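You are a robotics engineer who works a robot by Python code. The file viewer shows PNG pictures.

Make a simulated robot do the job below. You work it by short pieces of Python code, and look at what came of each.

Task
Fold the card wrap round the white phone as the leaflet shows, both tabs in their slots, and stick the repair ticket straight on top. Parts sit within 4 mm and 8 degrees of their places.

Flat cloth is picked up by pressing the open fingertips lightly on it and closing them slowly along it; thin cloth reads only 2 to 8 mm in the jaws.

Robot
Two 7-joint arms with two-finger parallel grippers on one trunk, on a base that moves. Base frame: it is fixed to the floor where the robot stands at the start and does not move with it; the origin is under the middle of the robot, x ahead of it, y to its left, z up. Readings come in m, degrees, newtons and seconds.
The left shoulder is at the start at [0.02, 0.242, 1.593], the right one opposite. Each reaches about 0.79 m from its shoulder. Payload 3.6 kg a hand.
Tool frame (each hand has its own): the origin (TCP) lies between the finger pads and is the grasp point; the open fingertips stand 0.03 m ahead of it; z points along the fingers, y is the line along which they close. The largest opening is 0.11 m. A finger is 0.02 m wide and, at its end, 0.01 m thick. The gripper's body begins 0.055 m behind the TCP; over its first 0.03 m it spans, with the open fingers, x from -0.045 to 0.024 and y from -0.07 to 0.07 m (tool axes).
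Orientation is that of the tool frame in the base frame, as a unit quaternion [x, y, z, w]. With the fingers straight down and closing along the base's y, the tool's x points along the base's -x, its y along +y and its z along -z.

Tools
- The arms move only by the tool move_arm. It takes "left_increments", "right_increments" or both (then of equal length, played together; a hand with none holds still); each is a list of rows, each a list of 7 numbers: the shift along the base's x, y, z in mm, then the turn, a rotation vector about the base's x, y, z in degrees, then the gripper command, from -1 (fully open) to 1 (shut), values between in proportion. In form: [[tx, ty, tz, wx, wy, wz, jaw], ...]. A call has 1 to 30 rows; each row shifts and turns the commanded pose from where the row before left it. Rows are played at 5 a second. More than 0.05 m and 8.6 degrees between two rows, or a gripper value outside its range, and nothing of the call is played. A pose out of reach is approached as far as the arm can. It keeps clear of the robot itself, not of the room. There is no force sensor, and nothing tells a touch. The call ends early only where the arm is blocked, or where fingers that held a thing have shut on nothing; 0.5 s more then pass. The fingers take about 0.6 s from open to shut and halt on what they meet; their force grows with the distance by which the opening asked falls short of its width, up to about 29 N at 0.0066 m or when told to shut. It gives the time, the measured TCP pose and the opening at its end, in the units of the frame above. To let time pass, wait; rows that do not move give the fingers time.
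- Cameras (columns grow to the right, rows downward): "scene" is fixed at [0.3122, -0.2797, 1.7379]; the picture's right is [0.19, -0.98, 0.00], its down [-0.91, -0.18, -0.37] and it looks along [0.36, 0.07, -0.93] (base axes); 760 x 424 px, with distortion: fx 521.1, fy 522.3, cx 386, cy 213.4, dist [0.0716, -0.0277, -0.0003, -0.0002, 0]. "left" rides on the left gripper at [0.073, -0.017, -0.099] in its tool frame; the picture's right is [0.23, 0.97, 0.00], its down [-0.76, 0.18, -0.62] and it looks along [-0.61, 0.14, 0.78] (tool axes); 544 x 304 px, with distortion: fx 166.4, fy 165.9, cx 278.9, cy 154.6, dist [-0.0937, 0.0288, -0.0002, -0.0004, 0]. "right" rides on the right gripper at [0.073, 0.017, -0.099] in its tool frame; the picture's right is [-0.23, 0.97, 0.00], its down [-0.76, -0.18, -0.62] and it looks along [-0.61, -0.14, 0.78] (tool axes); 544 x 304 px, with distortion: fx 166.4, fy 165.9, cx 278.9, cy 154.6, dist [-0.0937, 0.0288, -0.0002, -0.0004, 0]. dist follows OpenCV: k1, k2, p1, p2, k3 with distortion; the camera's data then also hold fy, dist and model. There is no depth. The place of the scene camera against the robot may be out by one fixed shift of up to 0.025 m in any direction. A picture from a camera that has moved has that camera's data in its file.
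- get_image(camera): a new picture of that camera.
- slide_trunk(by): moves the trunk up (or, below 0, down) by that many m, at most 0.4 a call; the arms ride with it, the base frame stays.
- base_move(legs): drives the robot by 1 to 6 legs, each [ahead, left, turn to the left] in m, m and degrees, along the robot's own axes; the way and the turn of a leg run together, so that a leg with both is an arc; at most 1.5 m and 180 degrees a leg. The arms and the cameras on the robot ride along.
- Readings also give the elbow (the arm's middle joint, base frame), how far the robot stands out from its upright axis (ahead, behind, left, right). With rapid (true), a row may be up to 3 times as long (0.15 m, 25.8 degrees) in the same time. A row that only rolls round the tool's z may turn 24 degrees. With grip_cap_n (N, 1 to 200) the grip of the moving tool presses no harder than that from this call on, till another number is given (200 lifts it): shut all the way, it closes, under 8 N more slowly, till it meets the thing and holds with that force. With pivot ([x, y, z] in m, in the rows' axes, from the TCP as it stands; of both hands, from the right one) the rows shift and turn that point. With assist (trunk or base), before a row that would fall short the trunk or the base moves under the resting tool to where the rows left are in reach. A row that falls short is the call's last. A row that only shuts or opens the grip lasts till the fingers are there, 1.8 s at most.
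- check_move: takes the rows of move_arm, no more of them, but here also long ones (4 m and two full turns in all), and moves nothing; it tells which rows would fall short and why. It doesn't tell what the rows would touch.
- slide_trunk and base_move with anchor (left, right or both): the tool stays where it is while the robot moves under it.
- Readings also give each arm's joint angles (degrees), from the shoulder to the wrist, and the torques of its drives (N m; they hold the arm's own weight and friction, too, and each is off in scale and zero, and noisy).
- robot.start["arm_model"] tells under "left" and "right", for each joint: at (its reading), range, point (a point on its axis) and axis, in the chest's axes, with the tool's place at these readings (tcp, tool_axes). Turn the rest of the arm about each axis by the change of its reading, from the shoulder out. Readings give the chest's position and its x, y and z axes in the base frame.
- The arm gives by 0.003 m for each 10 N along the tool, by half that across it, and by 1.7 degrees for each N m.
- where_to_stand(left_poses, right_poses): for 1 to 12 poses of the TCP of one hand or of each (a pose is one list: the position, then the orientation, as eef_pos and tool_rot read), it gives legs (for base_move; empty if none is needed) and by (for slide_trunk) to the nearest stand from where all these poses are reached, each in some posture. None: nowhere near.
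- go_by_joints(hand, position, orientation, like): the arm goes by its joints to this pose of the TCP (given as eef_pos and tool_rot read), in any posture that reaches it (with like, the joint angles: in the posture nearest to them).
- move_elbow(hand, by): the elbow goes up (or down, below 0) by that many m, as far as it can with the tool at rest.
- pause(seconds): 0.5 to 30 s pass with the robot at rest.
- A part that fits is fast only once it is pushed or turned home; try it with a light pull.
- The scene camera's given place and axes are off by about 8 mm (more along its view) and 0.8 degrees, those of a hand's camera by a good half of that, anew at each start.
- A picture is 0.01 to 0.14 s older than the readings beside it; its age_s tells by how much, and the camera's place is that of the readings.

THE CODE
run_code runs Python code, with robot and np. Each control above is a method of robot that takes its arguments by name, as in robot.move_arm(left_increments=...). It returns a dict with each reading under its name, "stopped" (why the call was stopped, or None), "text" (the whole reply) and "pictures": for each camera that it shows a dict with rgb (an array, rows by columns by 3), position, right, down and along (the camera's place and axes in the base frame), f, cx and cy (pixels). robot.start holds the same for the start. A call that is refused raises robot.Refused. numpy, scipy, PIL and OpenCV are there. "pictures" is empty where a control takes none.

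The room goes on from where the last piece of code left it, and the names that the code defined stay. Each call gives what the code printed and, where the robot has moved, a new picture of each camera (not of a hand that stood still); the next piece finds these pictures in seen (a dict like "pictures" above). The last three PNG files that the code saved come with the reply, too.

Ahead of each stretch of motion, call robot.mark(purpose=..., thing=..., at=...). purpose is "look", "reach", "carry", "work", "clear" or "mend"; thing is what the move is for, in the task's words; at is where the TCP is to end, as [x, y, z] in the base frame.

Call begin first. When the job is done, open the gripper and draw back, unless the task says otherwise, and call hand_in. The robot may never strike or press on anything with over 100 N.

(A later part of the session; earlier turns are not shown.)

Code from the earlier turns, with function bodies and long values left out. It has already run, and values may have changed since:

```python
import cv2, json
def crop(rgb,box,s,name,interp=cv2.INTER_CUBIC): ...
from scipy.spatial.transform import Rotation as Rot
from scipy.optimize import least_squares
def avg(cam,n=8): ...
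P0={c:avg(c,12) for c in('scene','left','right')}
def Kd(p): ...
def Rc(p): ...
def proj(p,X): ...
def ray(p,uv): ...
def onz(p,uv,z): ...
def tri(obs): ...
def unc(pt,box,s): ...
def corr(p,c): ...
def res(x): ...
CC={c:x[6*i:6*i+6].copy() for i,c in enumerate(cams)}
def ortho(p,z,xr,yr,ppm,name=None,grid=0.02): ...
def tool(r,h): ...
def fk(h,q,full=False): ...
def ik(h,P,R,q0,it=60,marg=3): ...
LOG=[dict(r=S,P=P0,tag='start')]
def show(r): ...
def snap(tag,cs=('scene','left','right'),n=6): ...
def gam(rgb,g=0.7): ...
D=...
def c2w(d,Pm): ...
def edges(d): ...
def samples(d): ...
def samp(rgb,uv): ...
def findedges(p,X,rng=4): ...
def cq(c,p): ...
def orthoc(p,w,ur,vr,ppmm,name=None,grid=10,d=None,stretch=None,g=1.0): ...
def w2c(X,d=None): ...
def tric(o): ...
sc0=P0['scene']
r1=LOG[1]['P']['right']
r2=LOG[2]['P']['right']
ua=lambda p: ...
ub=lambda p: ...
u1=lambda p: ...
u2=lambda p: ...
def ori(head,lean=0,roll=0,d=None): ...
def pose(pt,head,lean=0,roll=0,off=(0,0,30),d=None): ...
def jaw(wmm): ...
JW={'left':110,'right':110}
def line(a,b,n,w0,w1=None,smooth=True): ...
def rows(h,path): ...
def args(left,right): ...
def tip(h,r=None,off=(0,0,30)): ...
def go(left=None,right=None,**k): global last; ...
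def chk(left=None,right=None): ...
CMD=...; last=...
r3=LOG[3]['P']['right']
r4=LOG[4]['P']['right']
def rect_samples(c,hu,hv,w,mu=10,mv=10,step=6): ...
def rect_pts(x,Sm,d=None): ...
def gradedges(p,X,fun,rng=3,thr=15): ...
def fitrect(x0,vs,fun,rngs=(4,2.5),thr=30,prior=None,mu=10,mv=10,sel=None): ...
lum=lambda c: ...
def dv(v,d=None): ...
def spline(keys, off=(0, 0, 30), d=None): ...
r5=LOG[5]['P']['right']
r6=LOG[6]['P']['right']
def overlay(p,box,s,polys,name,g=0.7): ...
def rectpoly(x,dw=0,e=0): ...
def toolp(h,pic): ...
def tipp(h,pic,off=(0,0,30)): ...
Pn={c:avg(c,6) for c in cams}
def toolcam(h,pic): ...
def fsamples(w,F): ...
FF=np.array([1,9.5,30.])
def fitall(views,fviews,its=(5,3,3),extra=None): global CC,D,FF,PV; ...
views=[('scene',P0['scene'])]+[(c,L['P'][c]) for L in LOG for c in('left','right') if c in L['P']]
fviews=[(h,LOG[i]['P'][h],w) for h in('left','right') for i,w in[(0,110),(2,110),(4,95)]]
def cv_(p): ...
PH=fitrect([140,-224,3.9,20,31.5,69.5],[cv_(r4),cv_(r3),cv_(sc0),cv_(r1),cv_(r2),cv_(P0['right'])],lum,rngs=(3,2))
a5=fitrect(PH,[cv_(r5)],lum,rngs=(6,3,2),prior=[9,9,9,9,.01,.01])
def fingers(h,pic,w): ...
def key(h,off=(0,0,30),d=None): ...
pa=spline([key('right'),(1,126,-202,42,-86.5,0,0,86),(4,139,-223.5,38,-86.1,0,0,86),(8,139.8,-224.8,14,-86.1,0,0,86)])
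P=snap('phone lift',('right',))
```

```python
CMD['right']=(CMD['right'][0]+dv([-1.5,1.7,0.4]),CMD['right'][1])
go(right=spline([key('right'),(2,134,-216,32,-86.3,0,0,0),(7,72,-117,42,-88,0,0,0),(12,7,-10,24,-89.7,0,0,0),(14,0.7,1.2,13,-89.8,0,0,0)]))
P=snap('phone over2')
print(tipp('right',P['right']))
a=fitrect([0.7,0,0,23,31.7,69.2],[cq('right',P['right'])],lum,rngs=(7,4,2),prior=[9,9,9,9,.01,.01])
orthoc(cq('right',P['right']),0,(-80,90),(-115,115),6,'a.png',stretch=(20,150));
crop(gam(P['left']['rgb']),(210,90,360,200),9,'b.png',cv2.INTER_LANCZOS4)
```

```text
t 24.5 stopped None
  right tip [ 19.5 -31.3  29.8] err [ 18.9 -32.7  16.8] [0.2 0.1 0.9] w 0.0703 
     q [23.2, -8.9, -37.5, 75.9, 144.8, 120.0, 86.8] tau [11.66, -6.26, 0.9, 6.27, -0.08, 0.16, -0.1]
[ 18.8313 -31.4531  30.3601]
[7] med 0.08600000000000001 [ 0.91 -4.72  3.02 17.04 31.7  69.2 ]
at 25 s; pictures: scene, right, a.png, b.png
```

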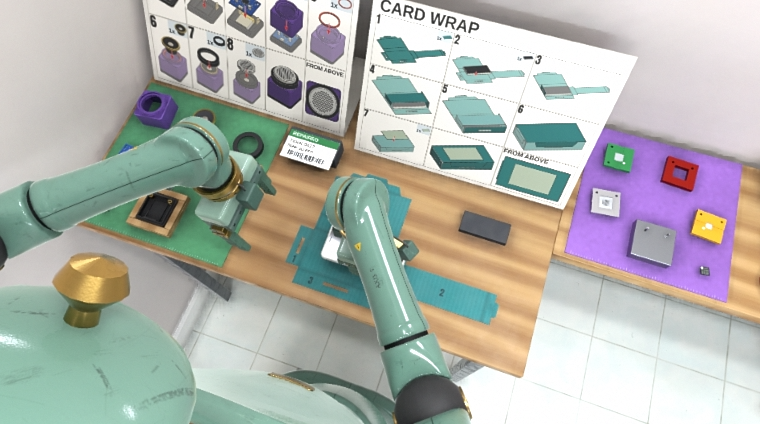

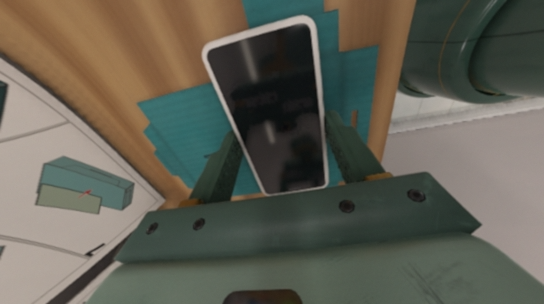

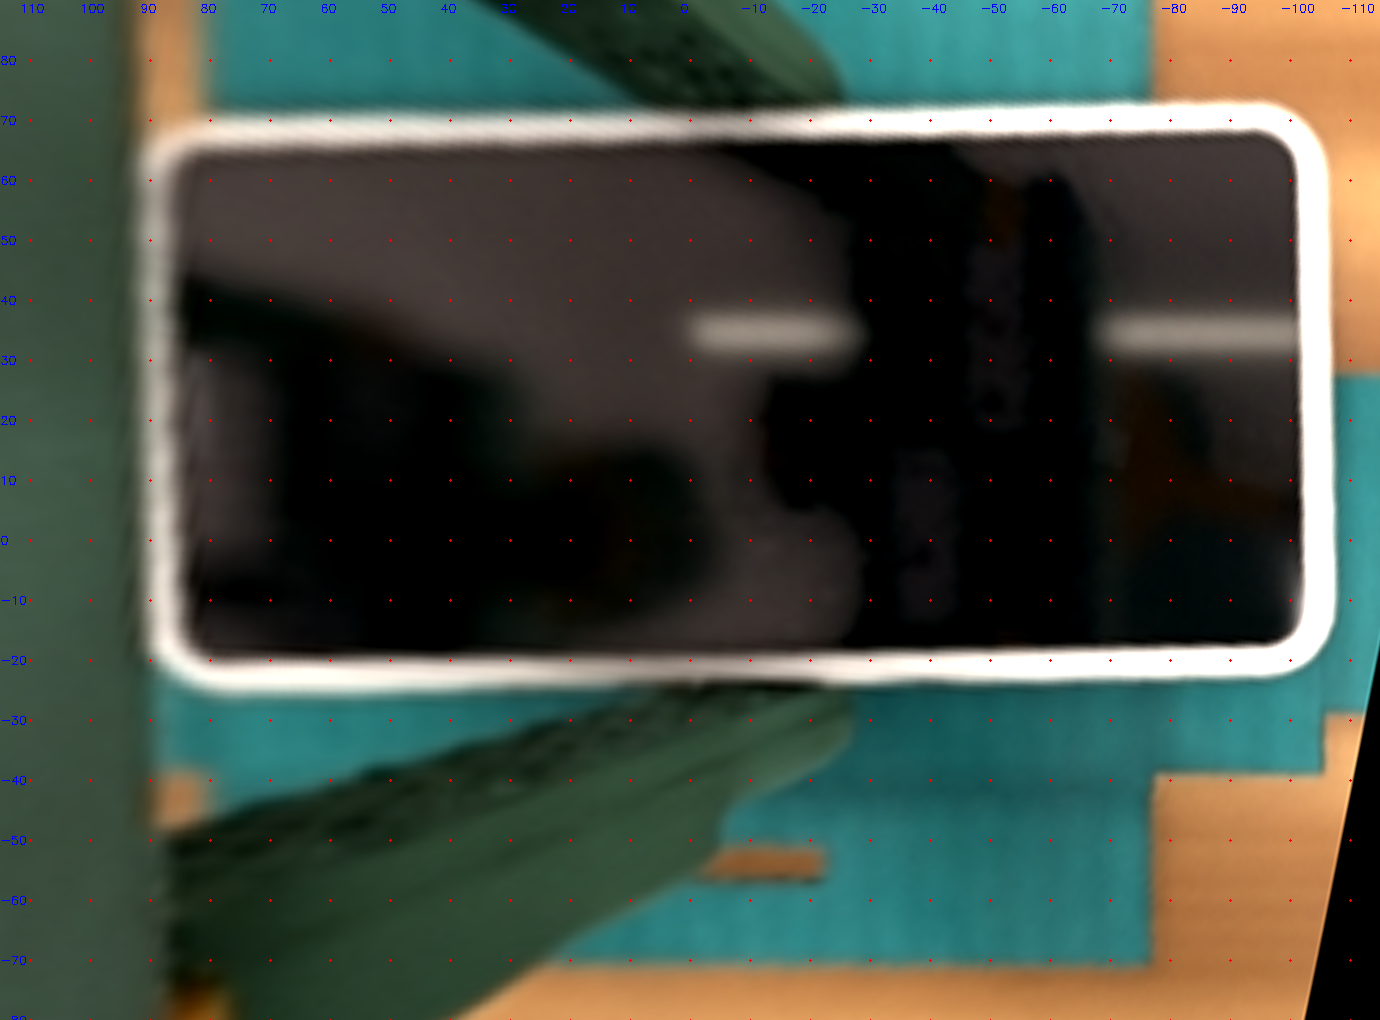

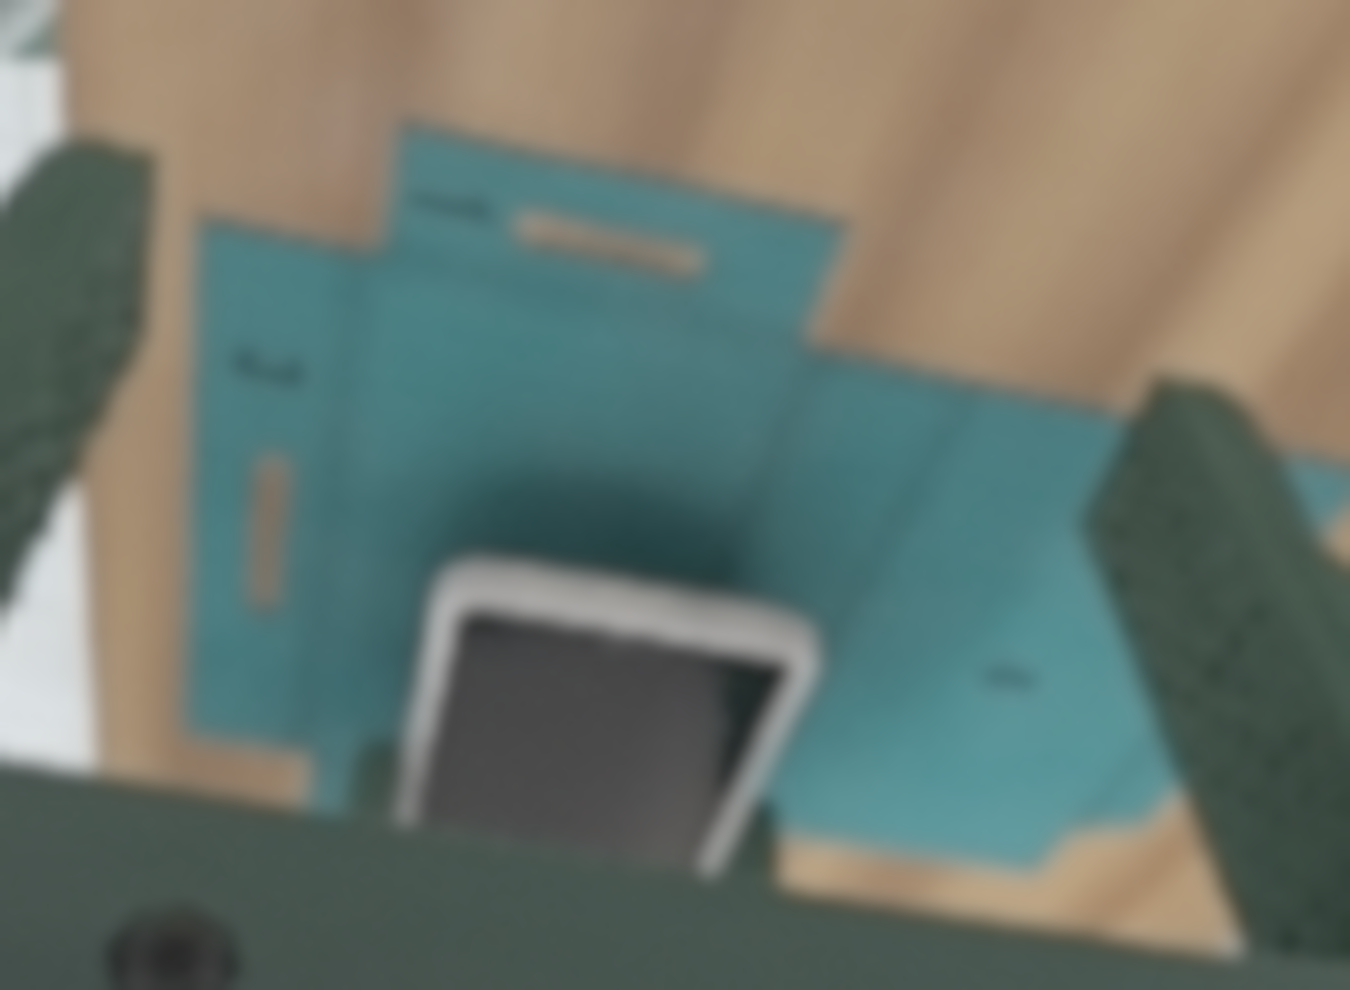

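```python
print(last['text'])
print(last.keys())
print(robot.check_move(right_increments=[[float(v) for v in dv([-18.5,32.6,-30])*1000]+[0,0,-1,1]])['text'])
```

```text
t: 24.5
left_eef_pos: [0.5865, 0.0058, 0.9278]
left_tool_rot: [0.75, 0.656, -0.066, 0.058]
left_grip_width: 0.095
left_joint angles: [29.3, 41.0, -48.5, 110.7, 86.8, -106.7, -5.9]
left_joint torques: [10.35, 4.21, 4.82, 4.84, 0.15, 0.11, 0.08]
left_elbow: [0.4168, 0.2716, 1.1059]
right_eef_pos: [0.5853, -0.1813, 0.8592]
right_tool_rot: [-0.666, 0.746, 0.002, 0.001]
right_grip_width: 0.0703
right_joint angles: [23.2, -8.9, -37.5, 75.9, 144.8, 120.0, 86.8]
right_joint torques: [11.66, -6.26, 0.9, 6.27, -0.08, 0.16, -0.1]
right_elbow: [0.3337, -0.3287, 1.0426]
right hand out of reach, approached as far as the arm can: row 11 (row 11: the arm would meet the robot's body; short by 0.011 m and 0.0 degrees)
right joints allow a turn about the tool's z of: [0.0, -270.0]
trunk travel left (down, up): [-0.437, 0.327]
robot x, y, heading: [0.1964, -0.1313, -7.6]
stands out: [0.45, 0.324, 0.506, 0.303]
chest position: [0.214, -0.1356, 1.3226]
chest axes: [[0.9897, -0.1327, -0.054], [0.1329, 0.9911, 0.0], [0.0535, -0.0071, 0.9985]]
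dict_keys(['stopped', 'text', 't', 'left_eef_pos', 'left_tool_rot', 'left_grip_width', 'left_joint angles', 'left_joint torques', 'left_elbow', 'right_eef_pos', 'right_tool_rot', 'right_grip_width', 'right_joint angles', 'right_joint torques', 'right_elbow', 'right hand out of reach, approached as far as the arm can', "right joints allow a turn about the tool's z of", 'trunk travel left (down, up)', 'robot x, y, heading', 'stands out', 'chest position', 'chest axes', 'pictures'])
every row is in reach
at 25 s; pictures: scene
```

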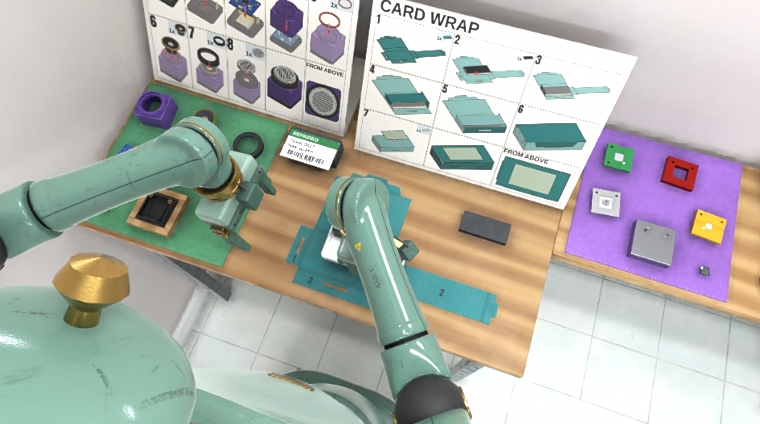

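```python
def go(left=None,right=None,check=True,**k):
    global last
    if check:
        c=robot.check_move(**args(left,right))['text']
        if not c.startswith('every row is in reach'): print(c); raise RuntimeError('not in reach')
    last=robot.move_arm(**args(left,right),**k)
    odd=[l for l in last['text'].split('\n') if any(w in l for w in('reach','stopped','short','block'))]
    print('t',last['t'],odd)
    for h,pa in(('left',left),('right',right)):
        if pa:
            CMD[h]=pa[-1][:2]; JW[h]=pa[-1][2]; p,R=tool(last,h)
            print(' ',h,'tip',tip(h).round(1),'err',(w2c(p)-w2c(CMD[h][0])).round(1),np.degrees(Rot.from_matrix(R@CMD[h][1].T).as_rotvec()).round(1),'w',last[h+'_grip_width'],'\n     q',last[h+'_joint angles'],'tau',last[h+'_joint torques'])
            if odd: CMD[h]=(p,R)
    if odd: raise RuntimeError('ended early')
    return last
robot.mark(purpose='carry',thing='white phone',at=pose((0.7,0,0),-90)[0].tolist())
last=robot.move_elbow(hand='right',by=0.05); show(last); print([l for l in last['text'].split('\n')[13:]])
CMD['right']=tool(last,'right'); print(np.round(key('right'),1))
go(right=line(CMD['right'],pose((0.3,1.2,9),-89.8),6,0))
P=snap('phone over3')
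print(tipp('right',P['right']))
a=fitrect([0.3,0,0,19,31.7,69.2],[cq('right',P['right'])],lum,rngs=(7,4,2),prior=[9,9,9,9,.01,.01])
orthoc(cq('right',P['right']),0,(-80,90),(-115,115),6,'a.png',stretch=(20,150));
crop(gam(P['left']['rgb']),(210,90,360,200),9,'b.png',cv2.INTER_LANCZOS4)
```

```text
t 25.4 stopped None
left [0.5862, 0.0059, 0.9284] [0.75, 0.656, -0.066, 0.058] w 0.095 
   q [29.3, 40.9, -48.4, 110.5, 86.7, -106.6, -6.0] tau [9.52, 3.23, 4.74, 4.32, 0.0, 0.25, -0.01] elb [0.4173, 0.2702, 1.1084]
right [0.5855, -0.1813, 0.8596] [-0.667, 0.745, 0.002, 0.001] w 0.0703 
   q [28.6, -3.1, -47.8, 75.8, 157.6, 117.2, 96.6] tau [11.41, -5.22, 2.29, 5.53, -0.04, -0.02, -0.07] elb [0.3566, -0.3616, 1.0517]
['right hand out of reach, approached as far as the arm can: row 1', 'trunk travel left (down, up): [-0.437, 0.327]', 'robot x, y, heading: [0.1964, -0.1313, -7.6]', 'stands out: [0.45, 0.324, 0.506, 0.304]', 'chest position: [0.2128, -0.1342, 1.3237]', 'chest axes: [[0.9897, -0.1327, -0.0534], [0.1329, 0.9911, -0.0002], [0.053, -0.0069, 0.9986]]']
[  0.   19.7 -31.3  30.2 -88.8   0.2  -0.1   0. ]
t 27.1 []
  right tip [-0.1  0.6  7.6] err [-0.6 -0.5 -1.4] [-0.2 -0.3 -0.7] w 0.0703 
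     q [25.2, -9.1, -46.9, 70.0, 153.3, 111.7, 101.0] tau [10.63, -7.44, 1.44, 5.85, -0.2, 0.05, -0.03]
[-1.0235  0.5935  7.8203]
[56] med 0.09200000000000001 [-1.16 -0.56 -0.5  17.9  31.71 69.2 ]
at 27 s; pictures: scene, right, a.png, b.png
```

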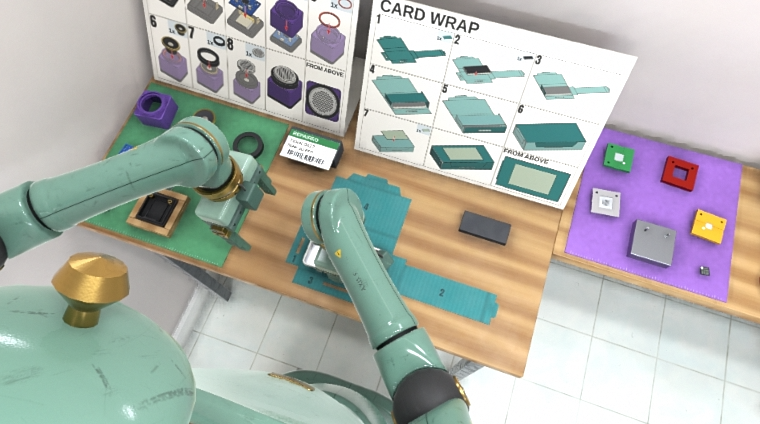

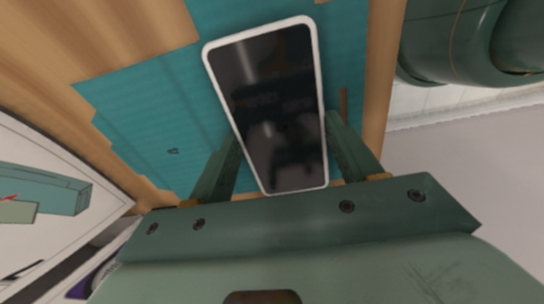

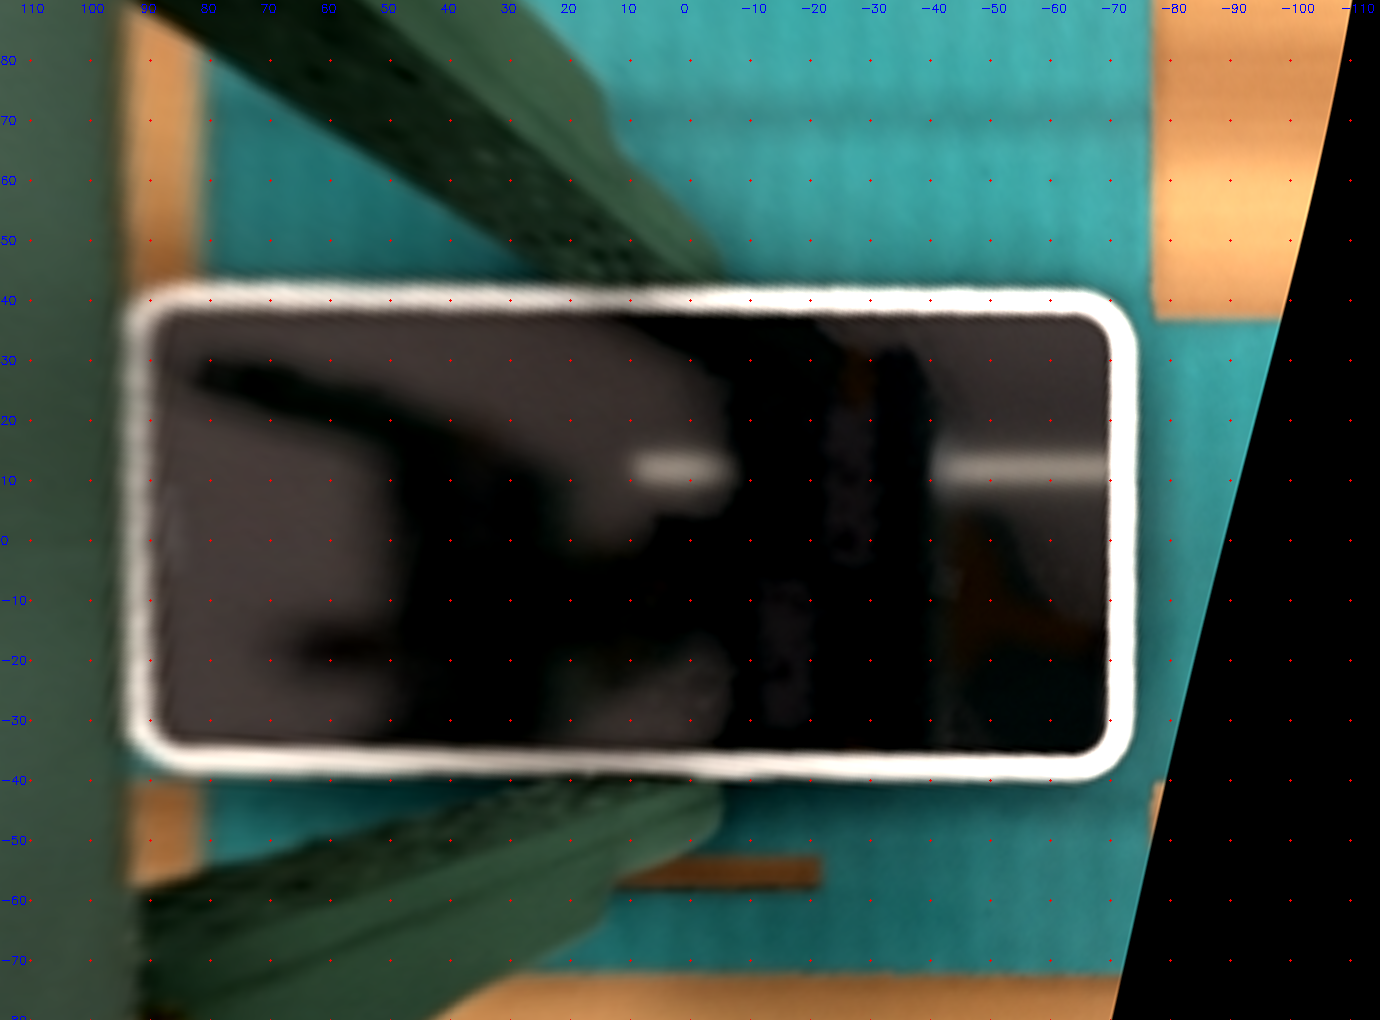

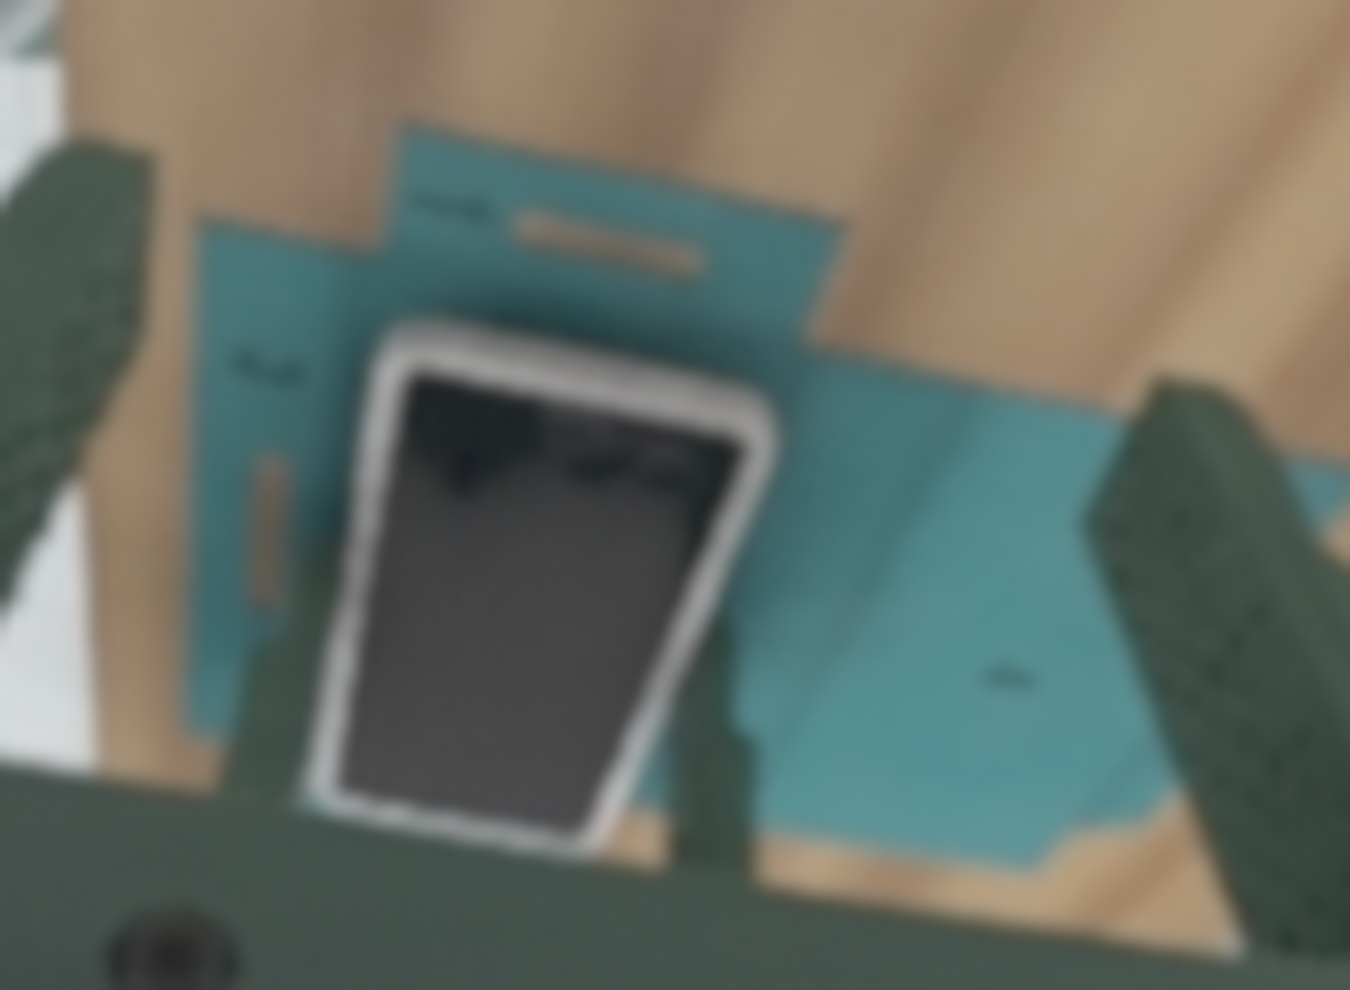

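```python
def locate(h,pic,sel=None,sig=(1,1,1,2.5,2.5,2.5),d=None,rngs=(6,3)):
    d=d or D; X=samples(d); Xc=w2c(X[:,0],d)
    if sel is not None: X=X[sel(Xc)]
    e=np.zeros(6)
    for rng in rngs:
        m=findedges(corr(pic,CC[h]+e/1000),X,rng)
        def rs(y):
            r=((proj(corr(pic,CC[h]+y/1000),X[m[:,0].astype(int),0])-m[:,1:3])*m[:,3:5]).sum(1)/.3
            return np.r_[np.sign(r)*np.sqrt(4*np.log1p(r*r/4)),y/sig]
        s=least_squares(rs,e); e=s.x
    q=corr(pic,e/1000); print(h,'n',len(m),'e',e.round(1),'rms',s.fun.std().round(2),'tip',tipp(h,q).round(1)); return q
qr=locate('right',P['right']); ql=locate('left',P['left'])
a=fitrect([0.3,0,0,19,31.7,69.2],[cq('right',qr)],lum,rngs=(7,4,2),prior=[9,9,9,9,.01,.01])
a=fitrect(a,[cq('left',ql)],lum,rngs=(3,2),prior=[9,9,9,.01,9,9])
a=fitrect(a,[cq('left',ql),cq('right',qr)],lum,rngs=(3,2))
for j in (0,5,9): 
    c,p=views[j]; _,raw=orthoc(cv_(p),0,(-75,185),(30,70),2); f=raw[...,2].mean(1); us=np.arange(185,-75,-.5)
    from scipy.ndimage import gaussian_filter1d as gf
    g=gf(f,2)-gf(f,10); print(c,'u creases',[us[(abs(us-t)<6)][np.argmin(g[abs(us-t)<6])] for t in(-41,42,72,155)])
for j in (0,4,5,6): 
    c,p=views[j]; _,raw=orthoc(cv_(p),0,(20,26),(-290,110),2); f=raw[...,2].mean(0); us=np.arange(110,-290,-.5)
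    g=gf(f,2)-gf(f,10); print(c,'v creases',[us[(abs(us-t)<6)][np.argmin(g[abs(us-t)<6])] for t in(78,-78,-106,-264)])
```

```text
right n 42 e [-2.5 -1.8  1.6 -3.1 -3.5  0.4] rms 0.75 tip [ 0.7 -0.7  5.2]
left n 43 e [-0.2 -0.2  0.2 -1.  -1.3  1. ] rms 0.29 tip [ -3.9 147.6  98.1]
[56] med 0.07600000000000001 [ 0.66 -1.76 -0.34 14.87 31.88 69.2 ]
[56] med 0.048 [ 0.63 -2.21 -0.3  14.87 30.8  68.24]
[54, 54] med 0.21000000000000002 [ 0.55 -2.16 -0.36 15.49 31.62 68.78]
scene u creases [np.float64(-41.0), np.float64(41.0), np.float64(71.0), np.float64(155.0)]
left u creases [np.float64(-41.0), np.float64(41.5), np.float64(71.5), np.float64(156.0)]
left u creases [np.float64(-42.0), np.float64(41.0), np.float64(71.0), np.float64(160.5)]
scene v creases [np.float64(78.0), np.float64(-78.5), np.float64(-108.0), np.float64(-264.0)]
right v creases [np.float64(78.0), np.float64(-78.0), np.float64(-107.5), np.float64(-264.5)]
left v creases [np.float64(78.5), np.float64(-79.0), np.float64(-109.0), np.float64(-265.5)]
right v creases [np.float64(83.5), np.float64(-77.5), np.float64(-107.5), np.float64(-264.0)]
at 27 s; pictures: none, as the robot has not moved
```

```python
k=key('right'); print(np.round(k,1))
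tgt=pose((k[1]-0.4,k[2]+1.8,k[3]-7.3),k[4]+0.35,k[5],k[6])
R_=line(CMD['right'],tgt,5,0)
L_=spline([key('left'),(5,0,126,30,90,3,0,20),(9,0,120,7,90,0,0,20)])
go(L_,R_)
P=snap('phone down')
qr=locate('right',P['right']); ql=locate('left',P['left'])
print(tipp('right',P['right']),tipp('left',P['left']))
a=fitrect([0.3,0,0,10,31.7,69.2],[cq('right',qr)],lum,rngs=(7,4,2),prior=[9,9,9,9,.01,.01])
crop(gam(P['right']['rgb']),(120,0,460,220),4,'a.png',cv2.INTER_LANCZOS4)
crop(gam(P['left']['rgb']),(170,80,390,210),7,'b.png',cv2.INTER_LANCZOS4)
```

```text
[  0.    0.3   1.2   9.  -89.8   0.    0.    0. ]
t 29.2 []
  left tip [ -0.7 119.    3.7] err [-0.7 -1.  -3.3] [0. 0. 0.] w 0.0201 
     q [28.8, 27.3, -57.2, 92.6, 68.7, -103.5, -7.3] tau [10.61, 1.13, 3.83, 5.13, 0.06, -0.06, 0.07]
  right tip [0.2 2.6 3. ] err [ 0.2 -0.3  1.3] [-0.2 -0.2 -0.4] w 0.0703 
     q [26.1, -9.2, -47.9, 67.9, 155.4, 109.9, 101.9] tau [9.51, -6.48, 1.09, 5.17, -0.16, -0.3, 0.01]
right n 42 e [-2.2 -2.2  1.2 -2.3 -3.4 -0.4] rms 0.74 tip [ 1.1  1.4 -0.4]
left n 17 e [ 0.2  0.6  0.2  0.2 -0.3  0.3] rms 0.53 tip [ -1.  117.1   3.5]
[-0.2742  3.0496  2.0899] [ -1.4186 117.6435   3.2655]
[54] med 0.098 [ 0.98  0.25  0.2   9.6  31.71 69.2 ]
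at 29 s; pictures: scene, right, left, a.png, b.png
```

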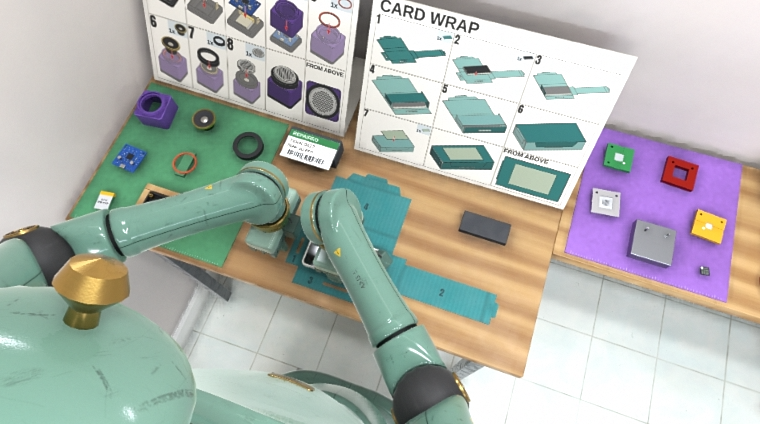

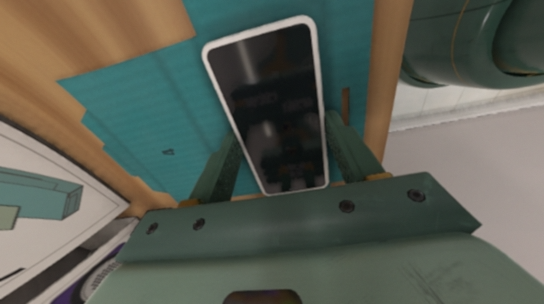

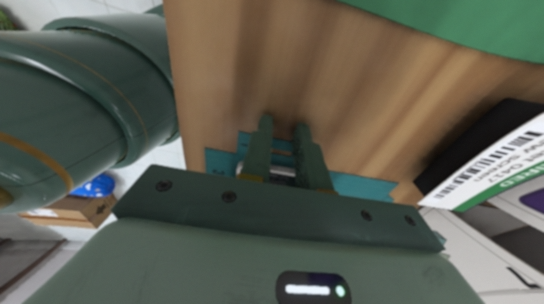

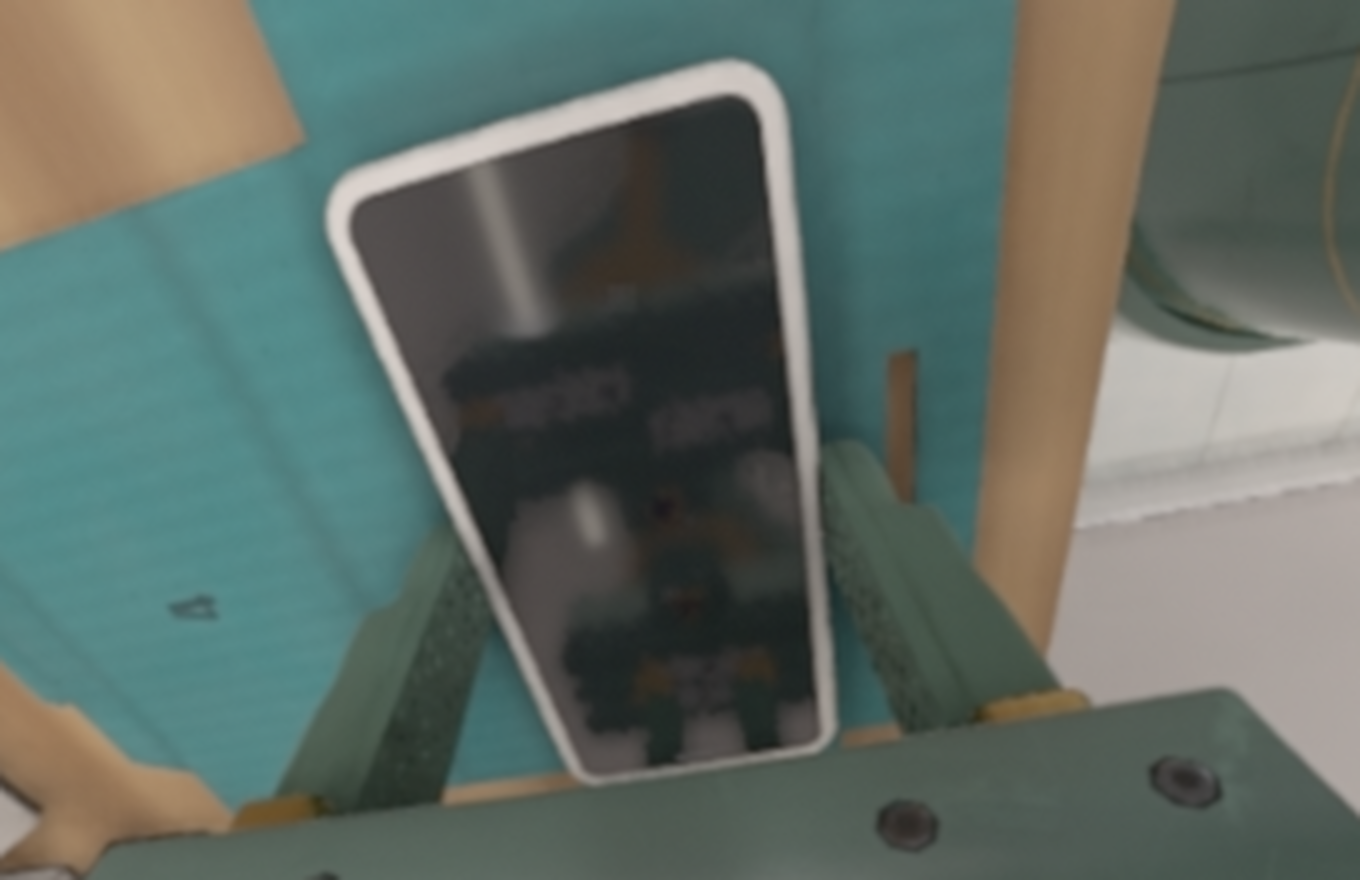

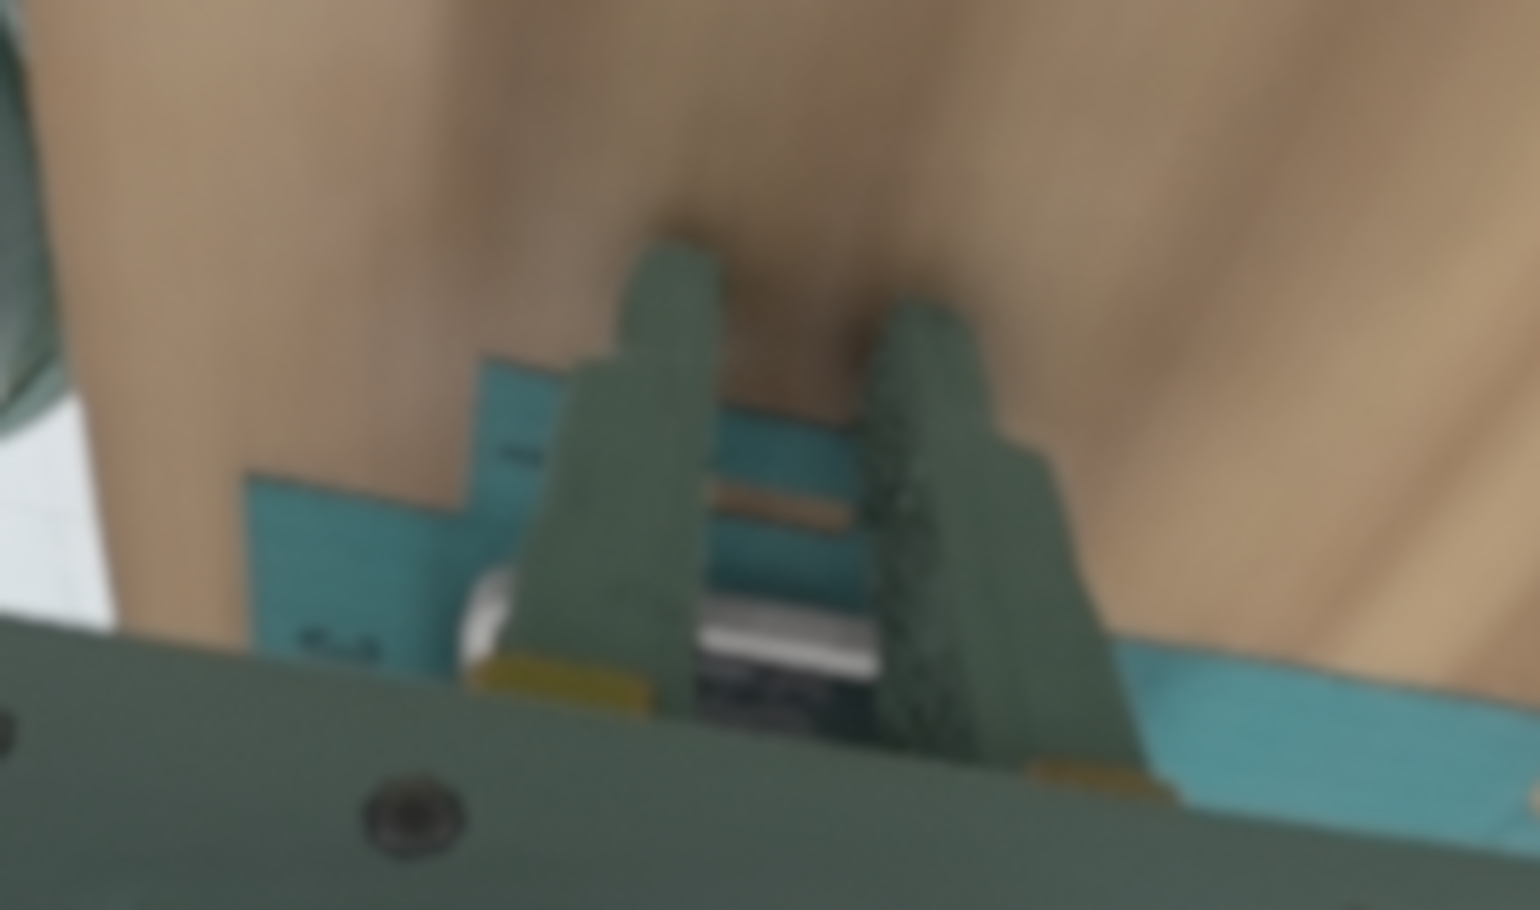

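```python
Dold=dict(D); CCold=dict(CC)
views=[('scene',P0['scene'])]+[(c,L['P'][c]) for L in LOG for c in('left','right') if c in L['P'] and not(c=='left' and L['tag'] in('phone over2',))]
print([(L['tag'],c) for L in LOG for c in('left','right') if c in L['P']])
fitall(views,fviews,(5,3))
```

```text
[('start', 'left'), ('start', 'right'), ('drove', 'left'), ('drove', 'right'), ('low1', 'left'), ('low1', 'right'), ('hover0', 'left'), ('hover0', 'right'), ('hover1', 'left'), ('hover1', 'right'), ('phone grip', 'right'), ('phone over', 'left'), ('phone over', 'right'), ('phone grip2', 'right'), ('phone lift', 'right'), ('phone over2', 'left'), ('phone over2', 'right'), ('phone over3', 'left'), ('phone over3', 'right'), ('phone down', 'left'), ('phone down', 'right')]
[189, 72, 123, 155, 139, 115, 118, 59, 118, 76, 50, 48, 73, 66, 43, 51, 50, 39, 46, 21, 44] [20, 21, 19, 17, 24, 26] 0.6318672382451144
[189, 71, 126, 160, 144, 121, 122, 89, 116, 86, 49, 34, 88, 64, 19, 15, 48, 43, 23, 17, 20] [20, 20, 19, 17, 24, 26] 0.4733404325901413
[[ 3.4 -4.6 13.1  2.9 10.2  6.5]
 [-3.3  1.1  2.9 -0.4 -1.   5.7]
 [-0.4 -0.8  6.2 -1.9  6.6  4.9]] [[3.2 2.4 1.5 3.  3.6 2.2]
 [0.2 0.5 0.7 1.2 1.2 0.8]
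 [0.2 0.4 0.7 1.  1.  0.8]] [ 0.0245  0.0073 -0.0026  1.0298  9.6301 29.7502] [0.2024 0.0754 0.6612]
[[ 0.  -0.   0.   0.1  0.4  0.3]
 [ 1.   0.5 -0.9 -0.1  0.7  1.8]
 [ 0.  -0.5  0.2  0.1 -2.  -1.7]
 [-0.8  0.6 -0.3  2.8  0.8  0.1]
 [ 0.1  0.3 -0.9  2.4  0.5  0.7]
 [-0.3  0.1 -0.1  0.8  0.2  1.3]
 [ 1.3  0.4 -1.3  0.   0.5  0.5]
 [ 0.   0.7  0.3  0.2 -0.   0. ]
 [ 0.1  0.4 -1.1 -0.3 -1.9 -0. ]
 [ 0.6  0.3  0.7 -0.7 -1.3 -0.4]
 [ 0.3 -0.4  0.1 -1.1  0.   0.9]
 [ 0.8 -0.7  0.5 -1.2  1.3  0.9]
 [-0.1 -0.1 -0.4 -0.7 -0.3  0. ]
 [ 1.3  0.5  1.4  2.3  1.3  1.3]
 [-0.4 -0.2  0.4  0.4  0.6  0.7]
 [-0.5  0.1  0.7  0.1  1.4  0.5]
 [-0.8 -0.9  0.8 -0.5 -2.5 -0.7]
 [-0.3 -0.1 -0.1 -0.5 -0.8  0.6]
 [-0.4 -0.5  0.2 -2.5 -0.4  0.2]
 [ 0.2  0.5 -0.1  0.8 -0.5 -1.1]
 [-0.5 -1.   0.1 -2.3  0.1 -1.2]]
{'x': (569.9, 0.2), 'y': (-147.3, 0.2), 'yaw': (-7.5, 0.0), 'z': (800.3, 0.7), 'hv': (77.9, 0.1), 'u3': (-69.7, 0.1), 'v1': (104.5, 0.2), 'w1': (37.5, 0.1), 'v2': (-106.4, 0.2), 'w2': (37.9, 0.1), 'ws': (28.3, 0.1), 'vl2': (-279.4, 0.3), 'tv2': (-286.4, 0.3), 'th2': (0.1, 0.3), 'u4': (155.5, 0.2), 'ul4': (171.7, 0.3), 'lw4': (51.6, 0.2), 'tu4': (179.4, 0.3), 'th4': (0.3, 0.3), 'h1': (-0.1, 0.1), 'h3': (-0.5, 0.2), 'hs': (0.1, 0.2), 'h4': (-0.1, 0.2)}
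at 29 s; pictures: none, as the robot has not moved
```

```python
def cardpolys(d=None,col=(255,0,0)):
    d=d or D; return [(c2w(d,[a,b]),col) for a,b,o in edges(d)]
overlay(cq('right',P['right']),(40,0,420,220),4,cardpolys(),'a.png')
overlay(cq('left',P['left']),(170,90,420,220),6,cardpolys()+fingers('left',P['left'],20.1),'b.png')
overlay(cq('right',LOG[8]['P']['right']),(340,0,544,190),6,cardpolys(),'c.png')
qr=locate('right',P['right'],sig=(5,5,5,20,20,20),rngs=(7,5,4)); qr=locate('right',LOG[8]['P']['right'],rngs=(7,5,4)); print(tipp('right',LOG[8]['P']['right']))
```

```text
code18:16: RuntimeWarning: invalid value encountered in cast
  cv2.polylines(im,[np.round(uv*8).astype(np.int32)],False,col,1,cv2.LINE_AA,3)
right n 42 e [-2.  -1.6  0.2 -0.3 -3.4 -0.8] rms 0.28 tip [1.1 1.3 0. ]
right n 50 e [ 0.8 -0.3  1.7 -0.9  2.   1.6] rms 0.47 tip [ 137.6 -223.4   19.3]
[ 137.9061 -224.1292   20.9071]
at 29 s; pictures: a.png, b.png, c.png
```

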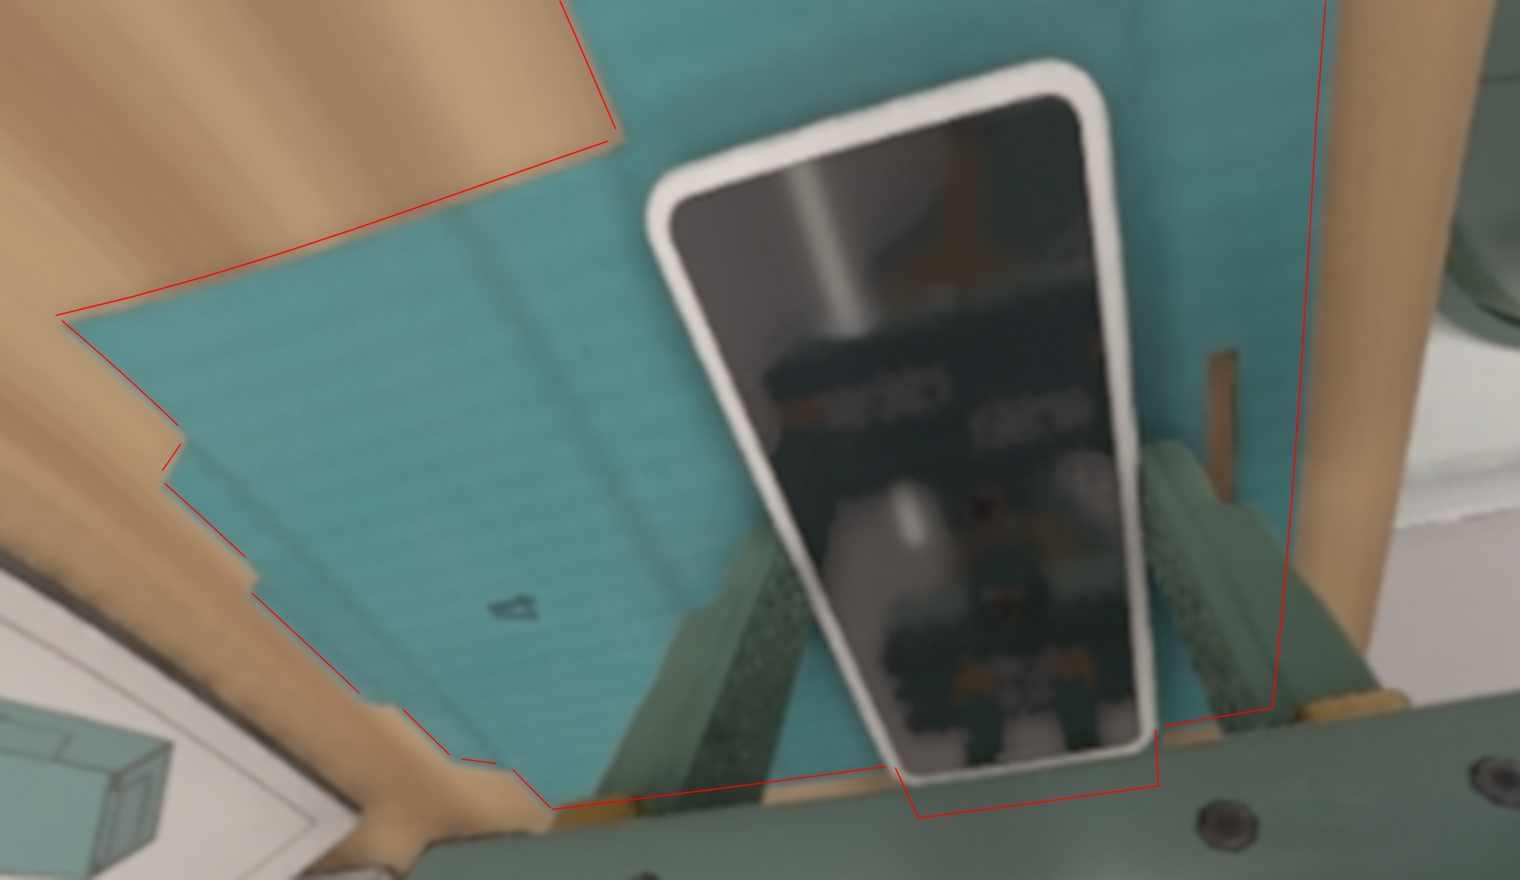

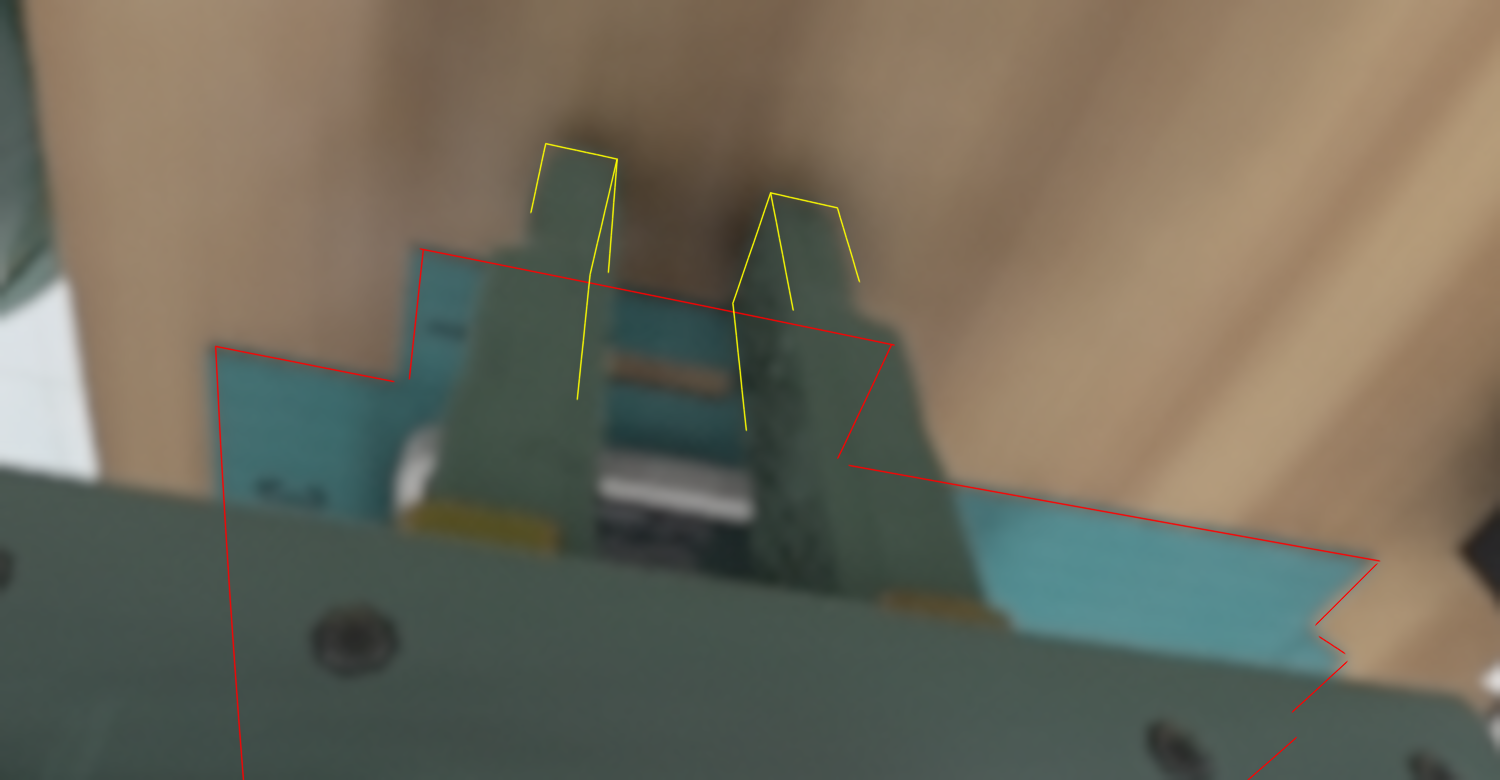

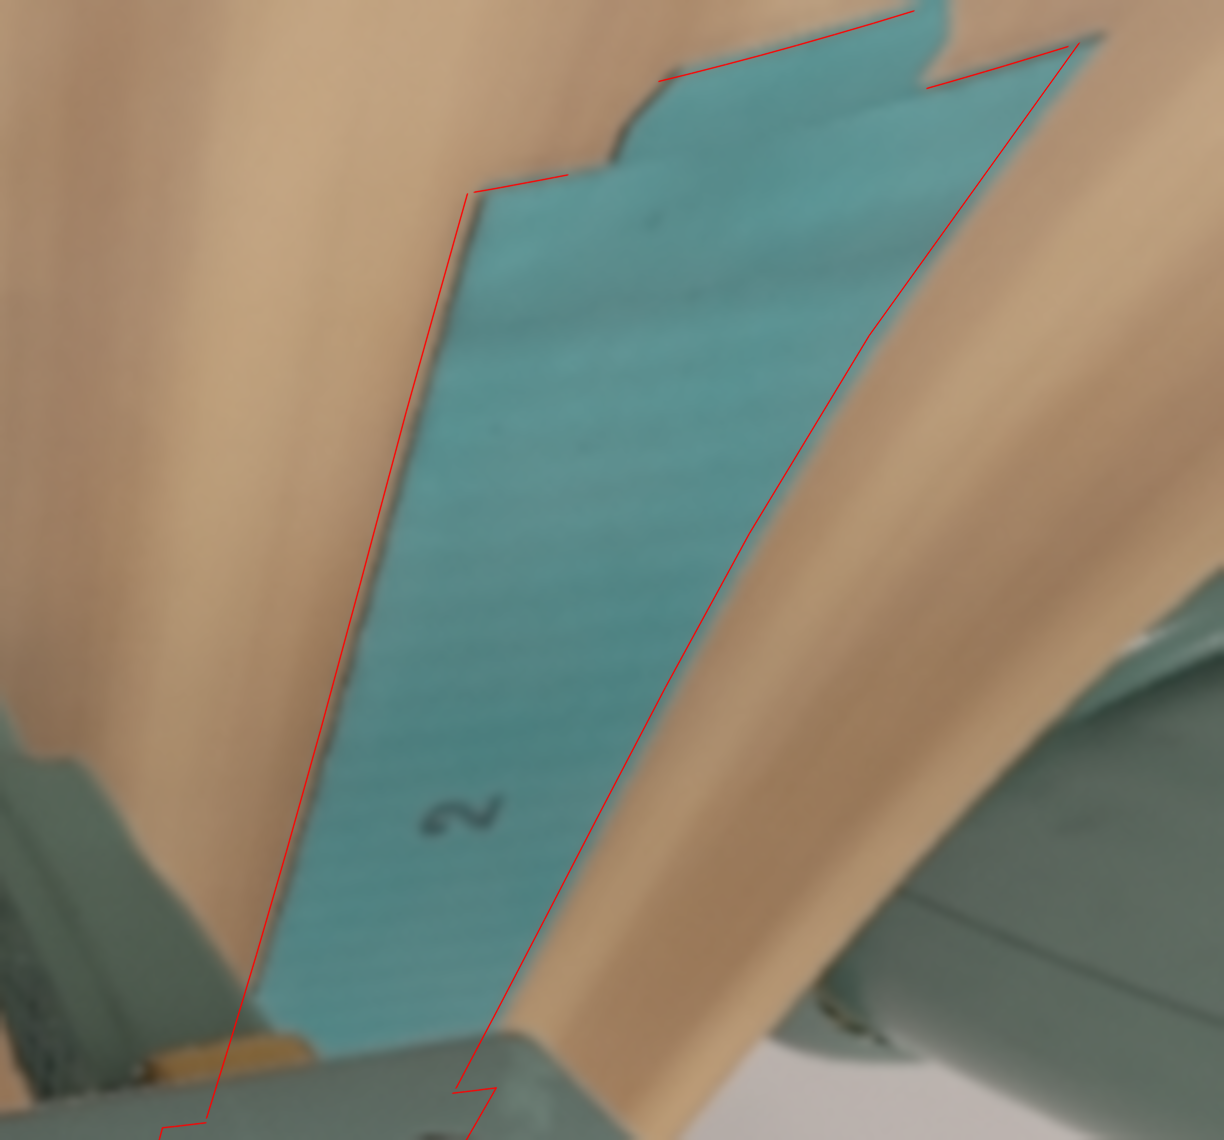

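```python
import warnings; warnings.filterwarnings('ignore')
def sync(h,q):
    p,R=toolp(h,q); t=p+R@[0,0,.03]; CMD[h]=(t-CMD[h][1]@[0,0,.03],CMD[h][1])
ql=locate('left',P['left'],sig=(1.3,1.3,1.3,3,3,3),rngs=(6,4)); sync('left',ql); print(np.round(key('left'),1))
CO=(-10,0,30)
robot.mark(purpose='work',thing='card wrap flap 1',at=pose((0,74,18),90,25,off=CO)[0].tolist())
go(left=spline([key('left',CO),(2,0,106.5,-2.0,90,0,0,20),(4,0,103.2,-1.8,90,0,0,20)],CO))
P=snap('w1 touch')
ql=locate('left',P['left'],sig=(1.3,1.3,1.3,3,3,3),rngs=(6,4)); print(tipp('left',P['left']))
qr=locate('right',P['right'],sig=(5,5,5,20,20,20),rngs=(7,5,4))
overlay(cq('left',ql),(170,90,420,220),6,cardpolys()+fingers('left',ql,20.1),'b.png')
```

```text
left n 20 e [ 1.   1.   1.1  0.3 -0.9 -0.6] rms 0.61 tip [  0.2 116.2   2.2]
[  0.    0.2 116.2   2.2  90.    0.    0.   20. ]
t 30.3 []
  left tip [ -0.7 114.6  -0.5] err [-0.7  1.4  1.3] [ 0.  0. -0.] w 0.0201 
     q [28.6, 26.8, -57.4, 92.1, 68.1, -103.1, -7.3] tau [10.58, 0.0, 3.56, 5.18, 0.06, 0.19, 0.06]
left n 22 e [ 0.4  0.9  1.2  0.1 -0.1 -0.4] rms 0.57 tip [ -1.1 113.2  -1. ]
[ -1.912  114.5842  -0.628 ]
right n 42 e [-2.1 -1.7  0.2  0.1 -3.4 -0.7] rms 0.28 tip [ 1.1  1.3 -0. ]
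at 30 s; pictures: scene, left, b.png
```

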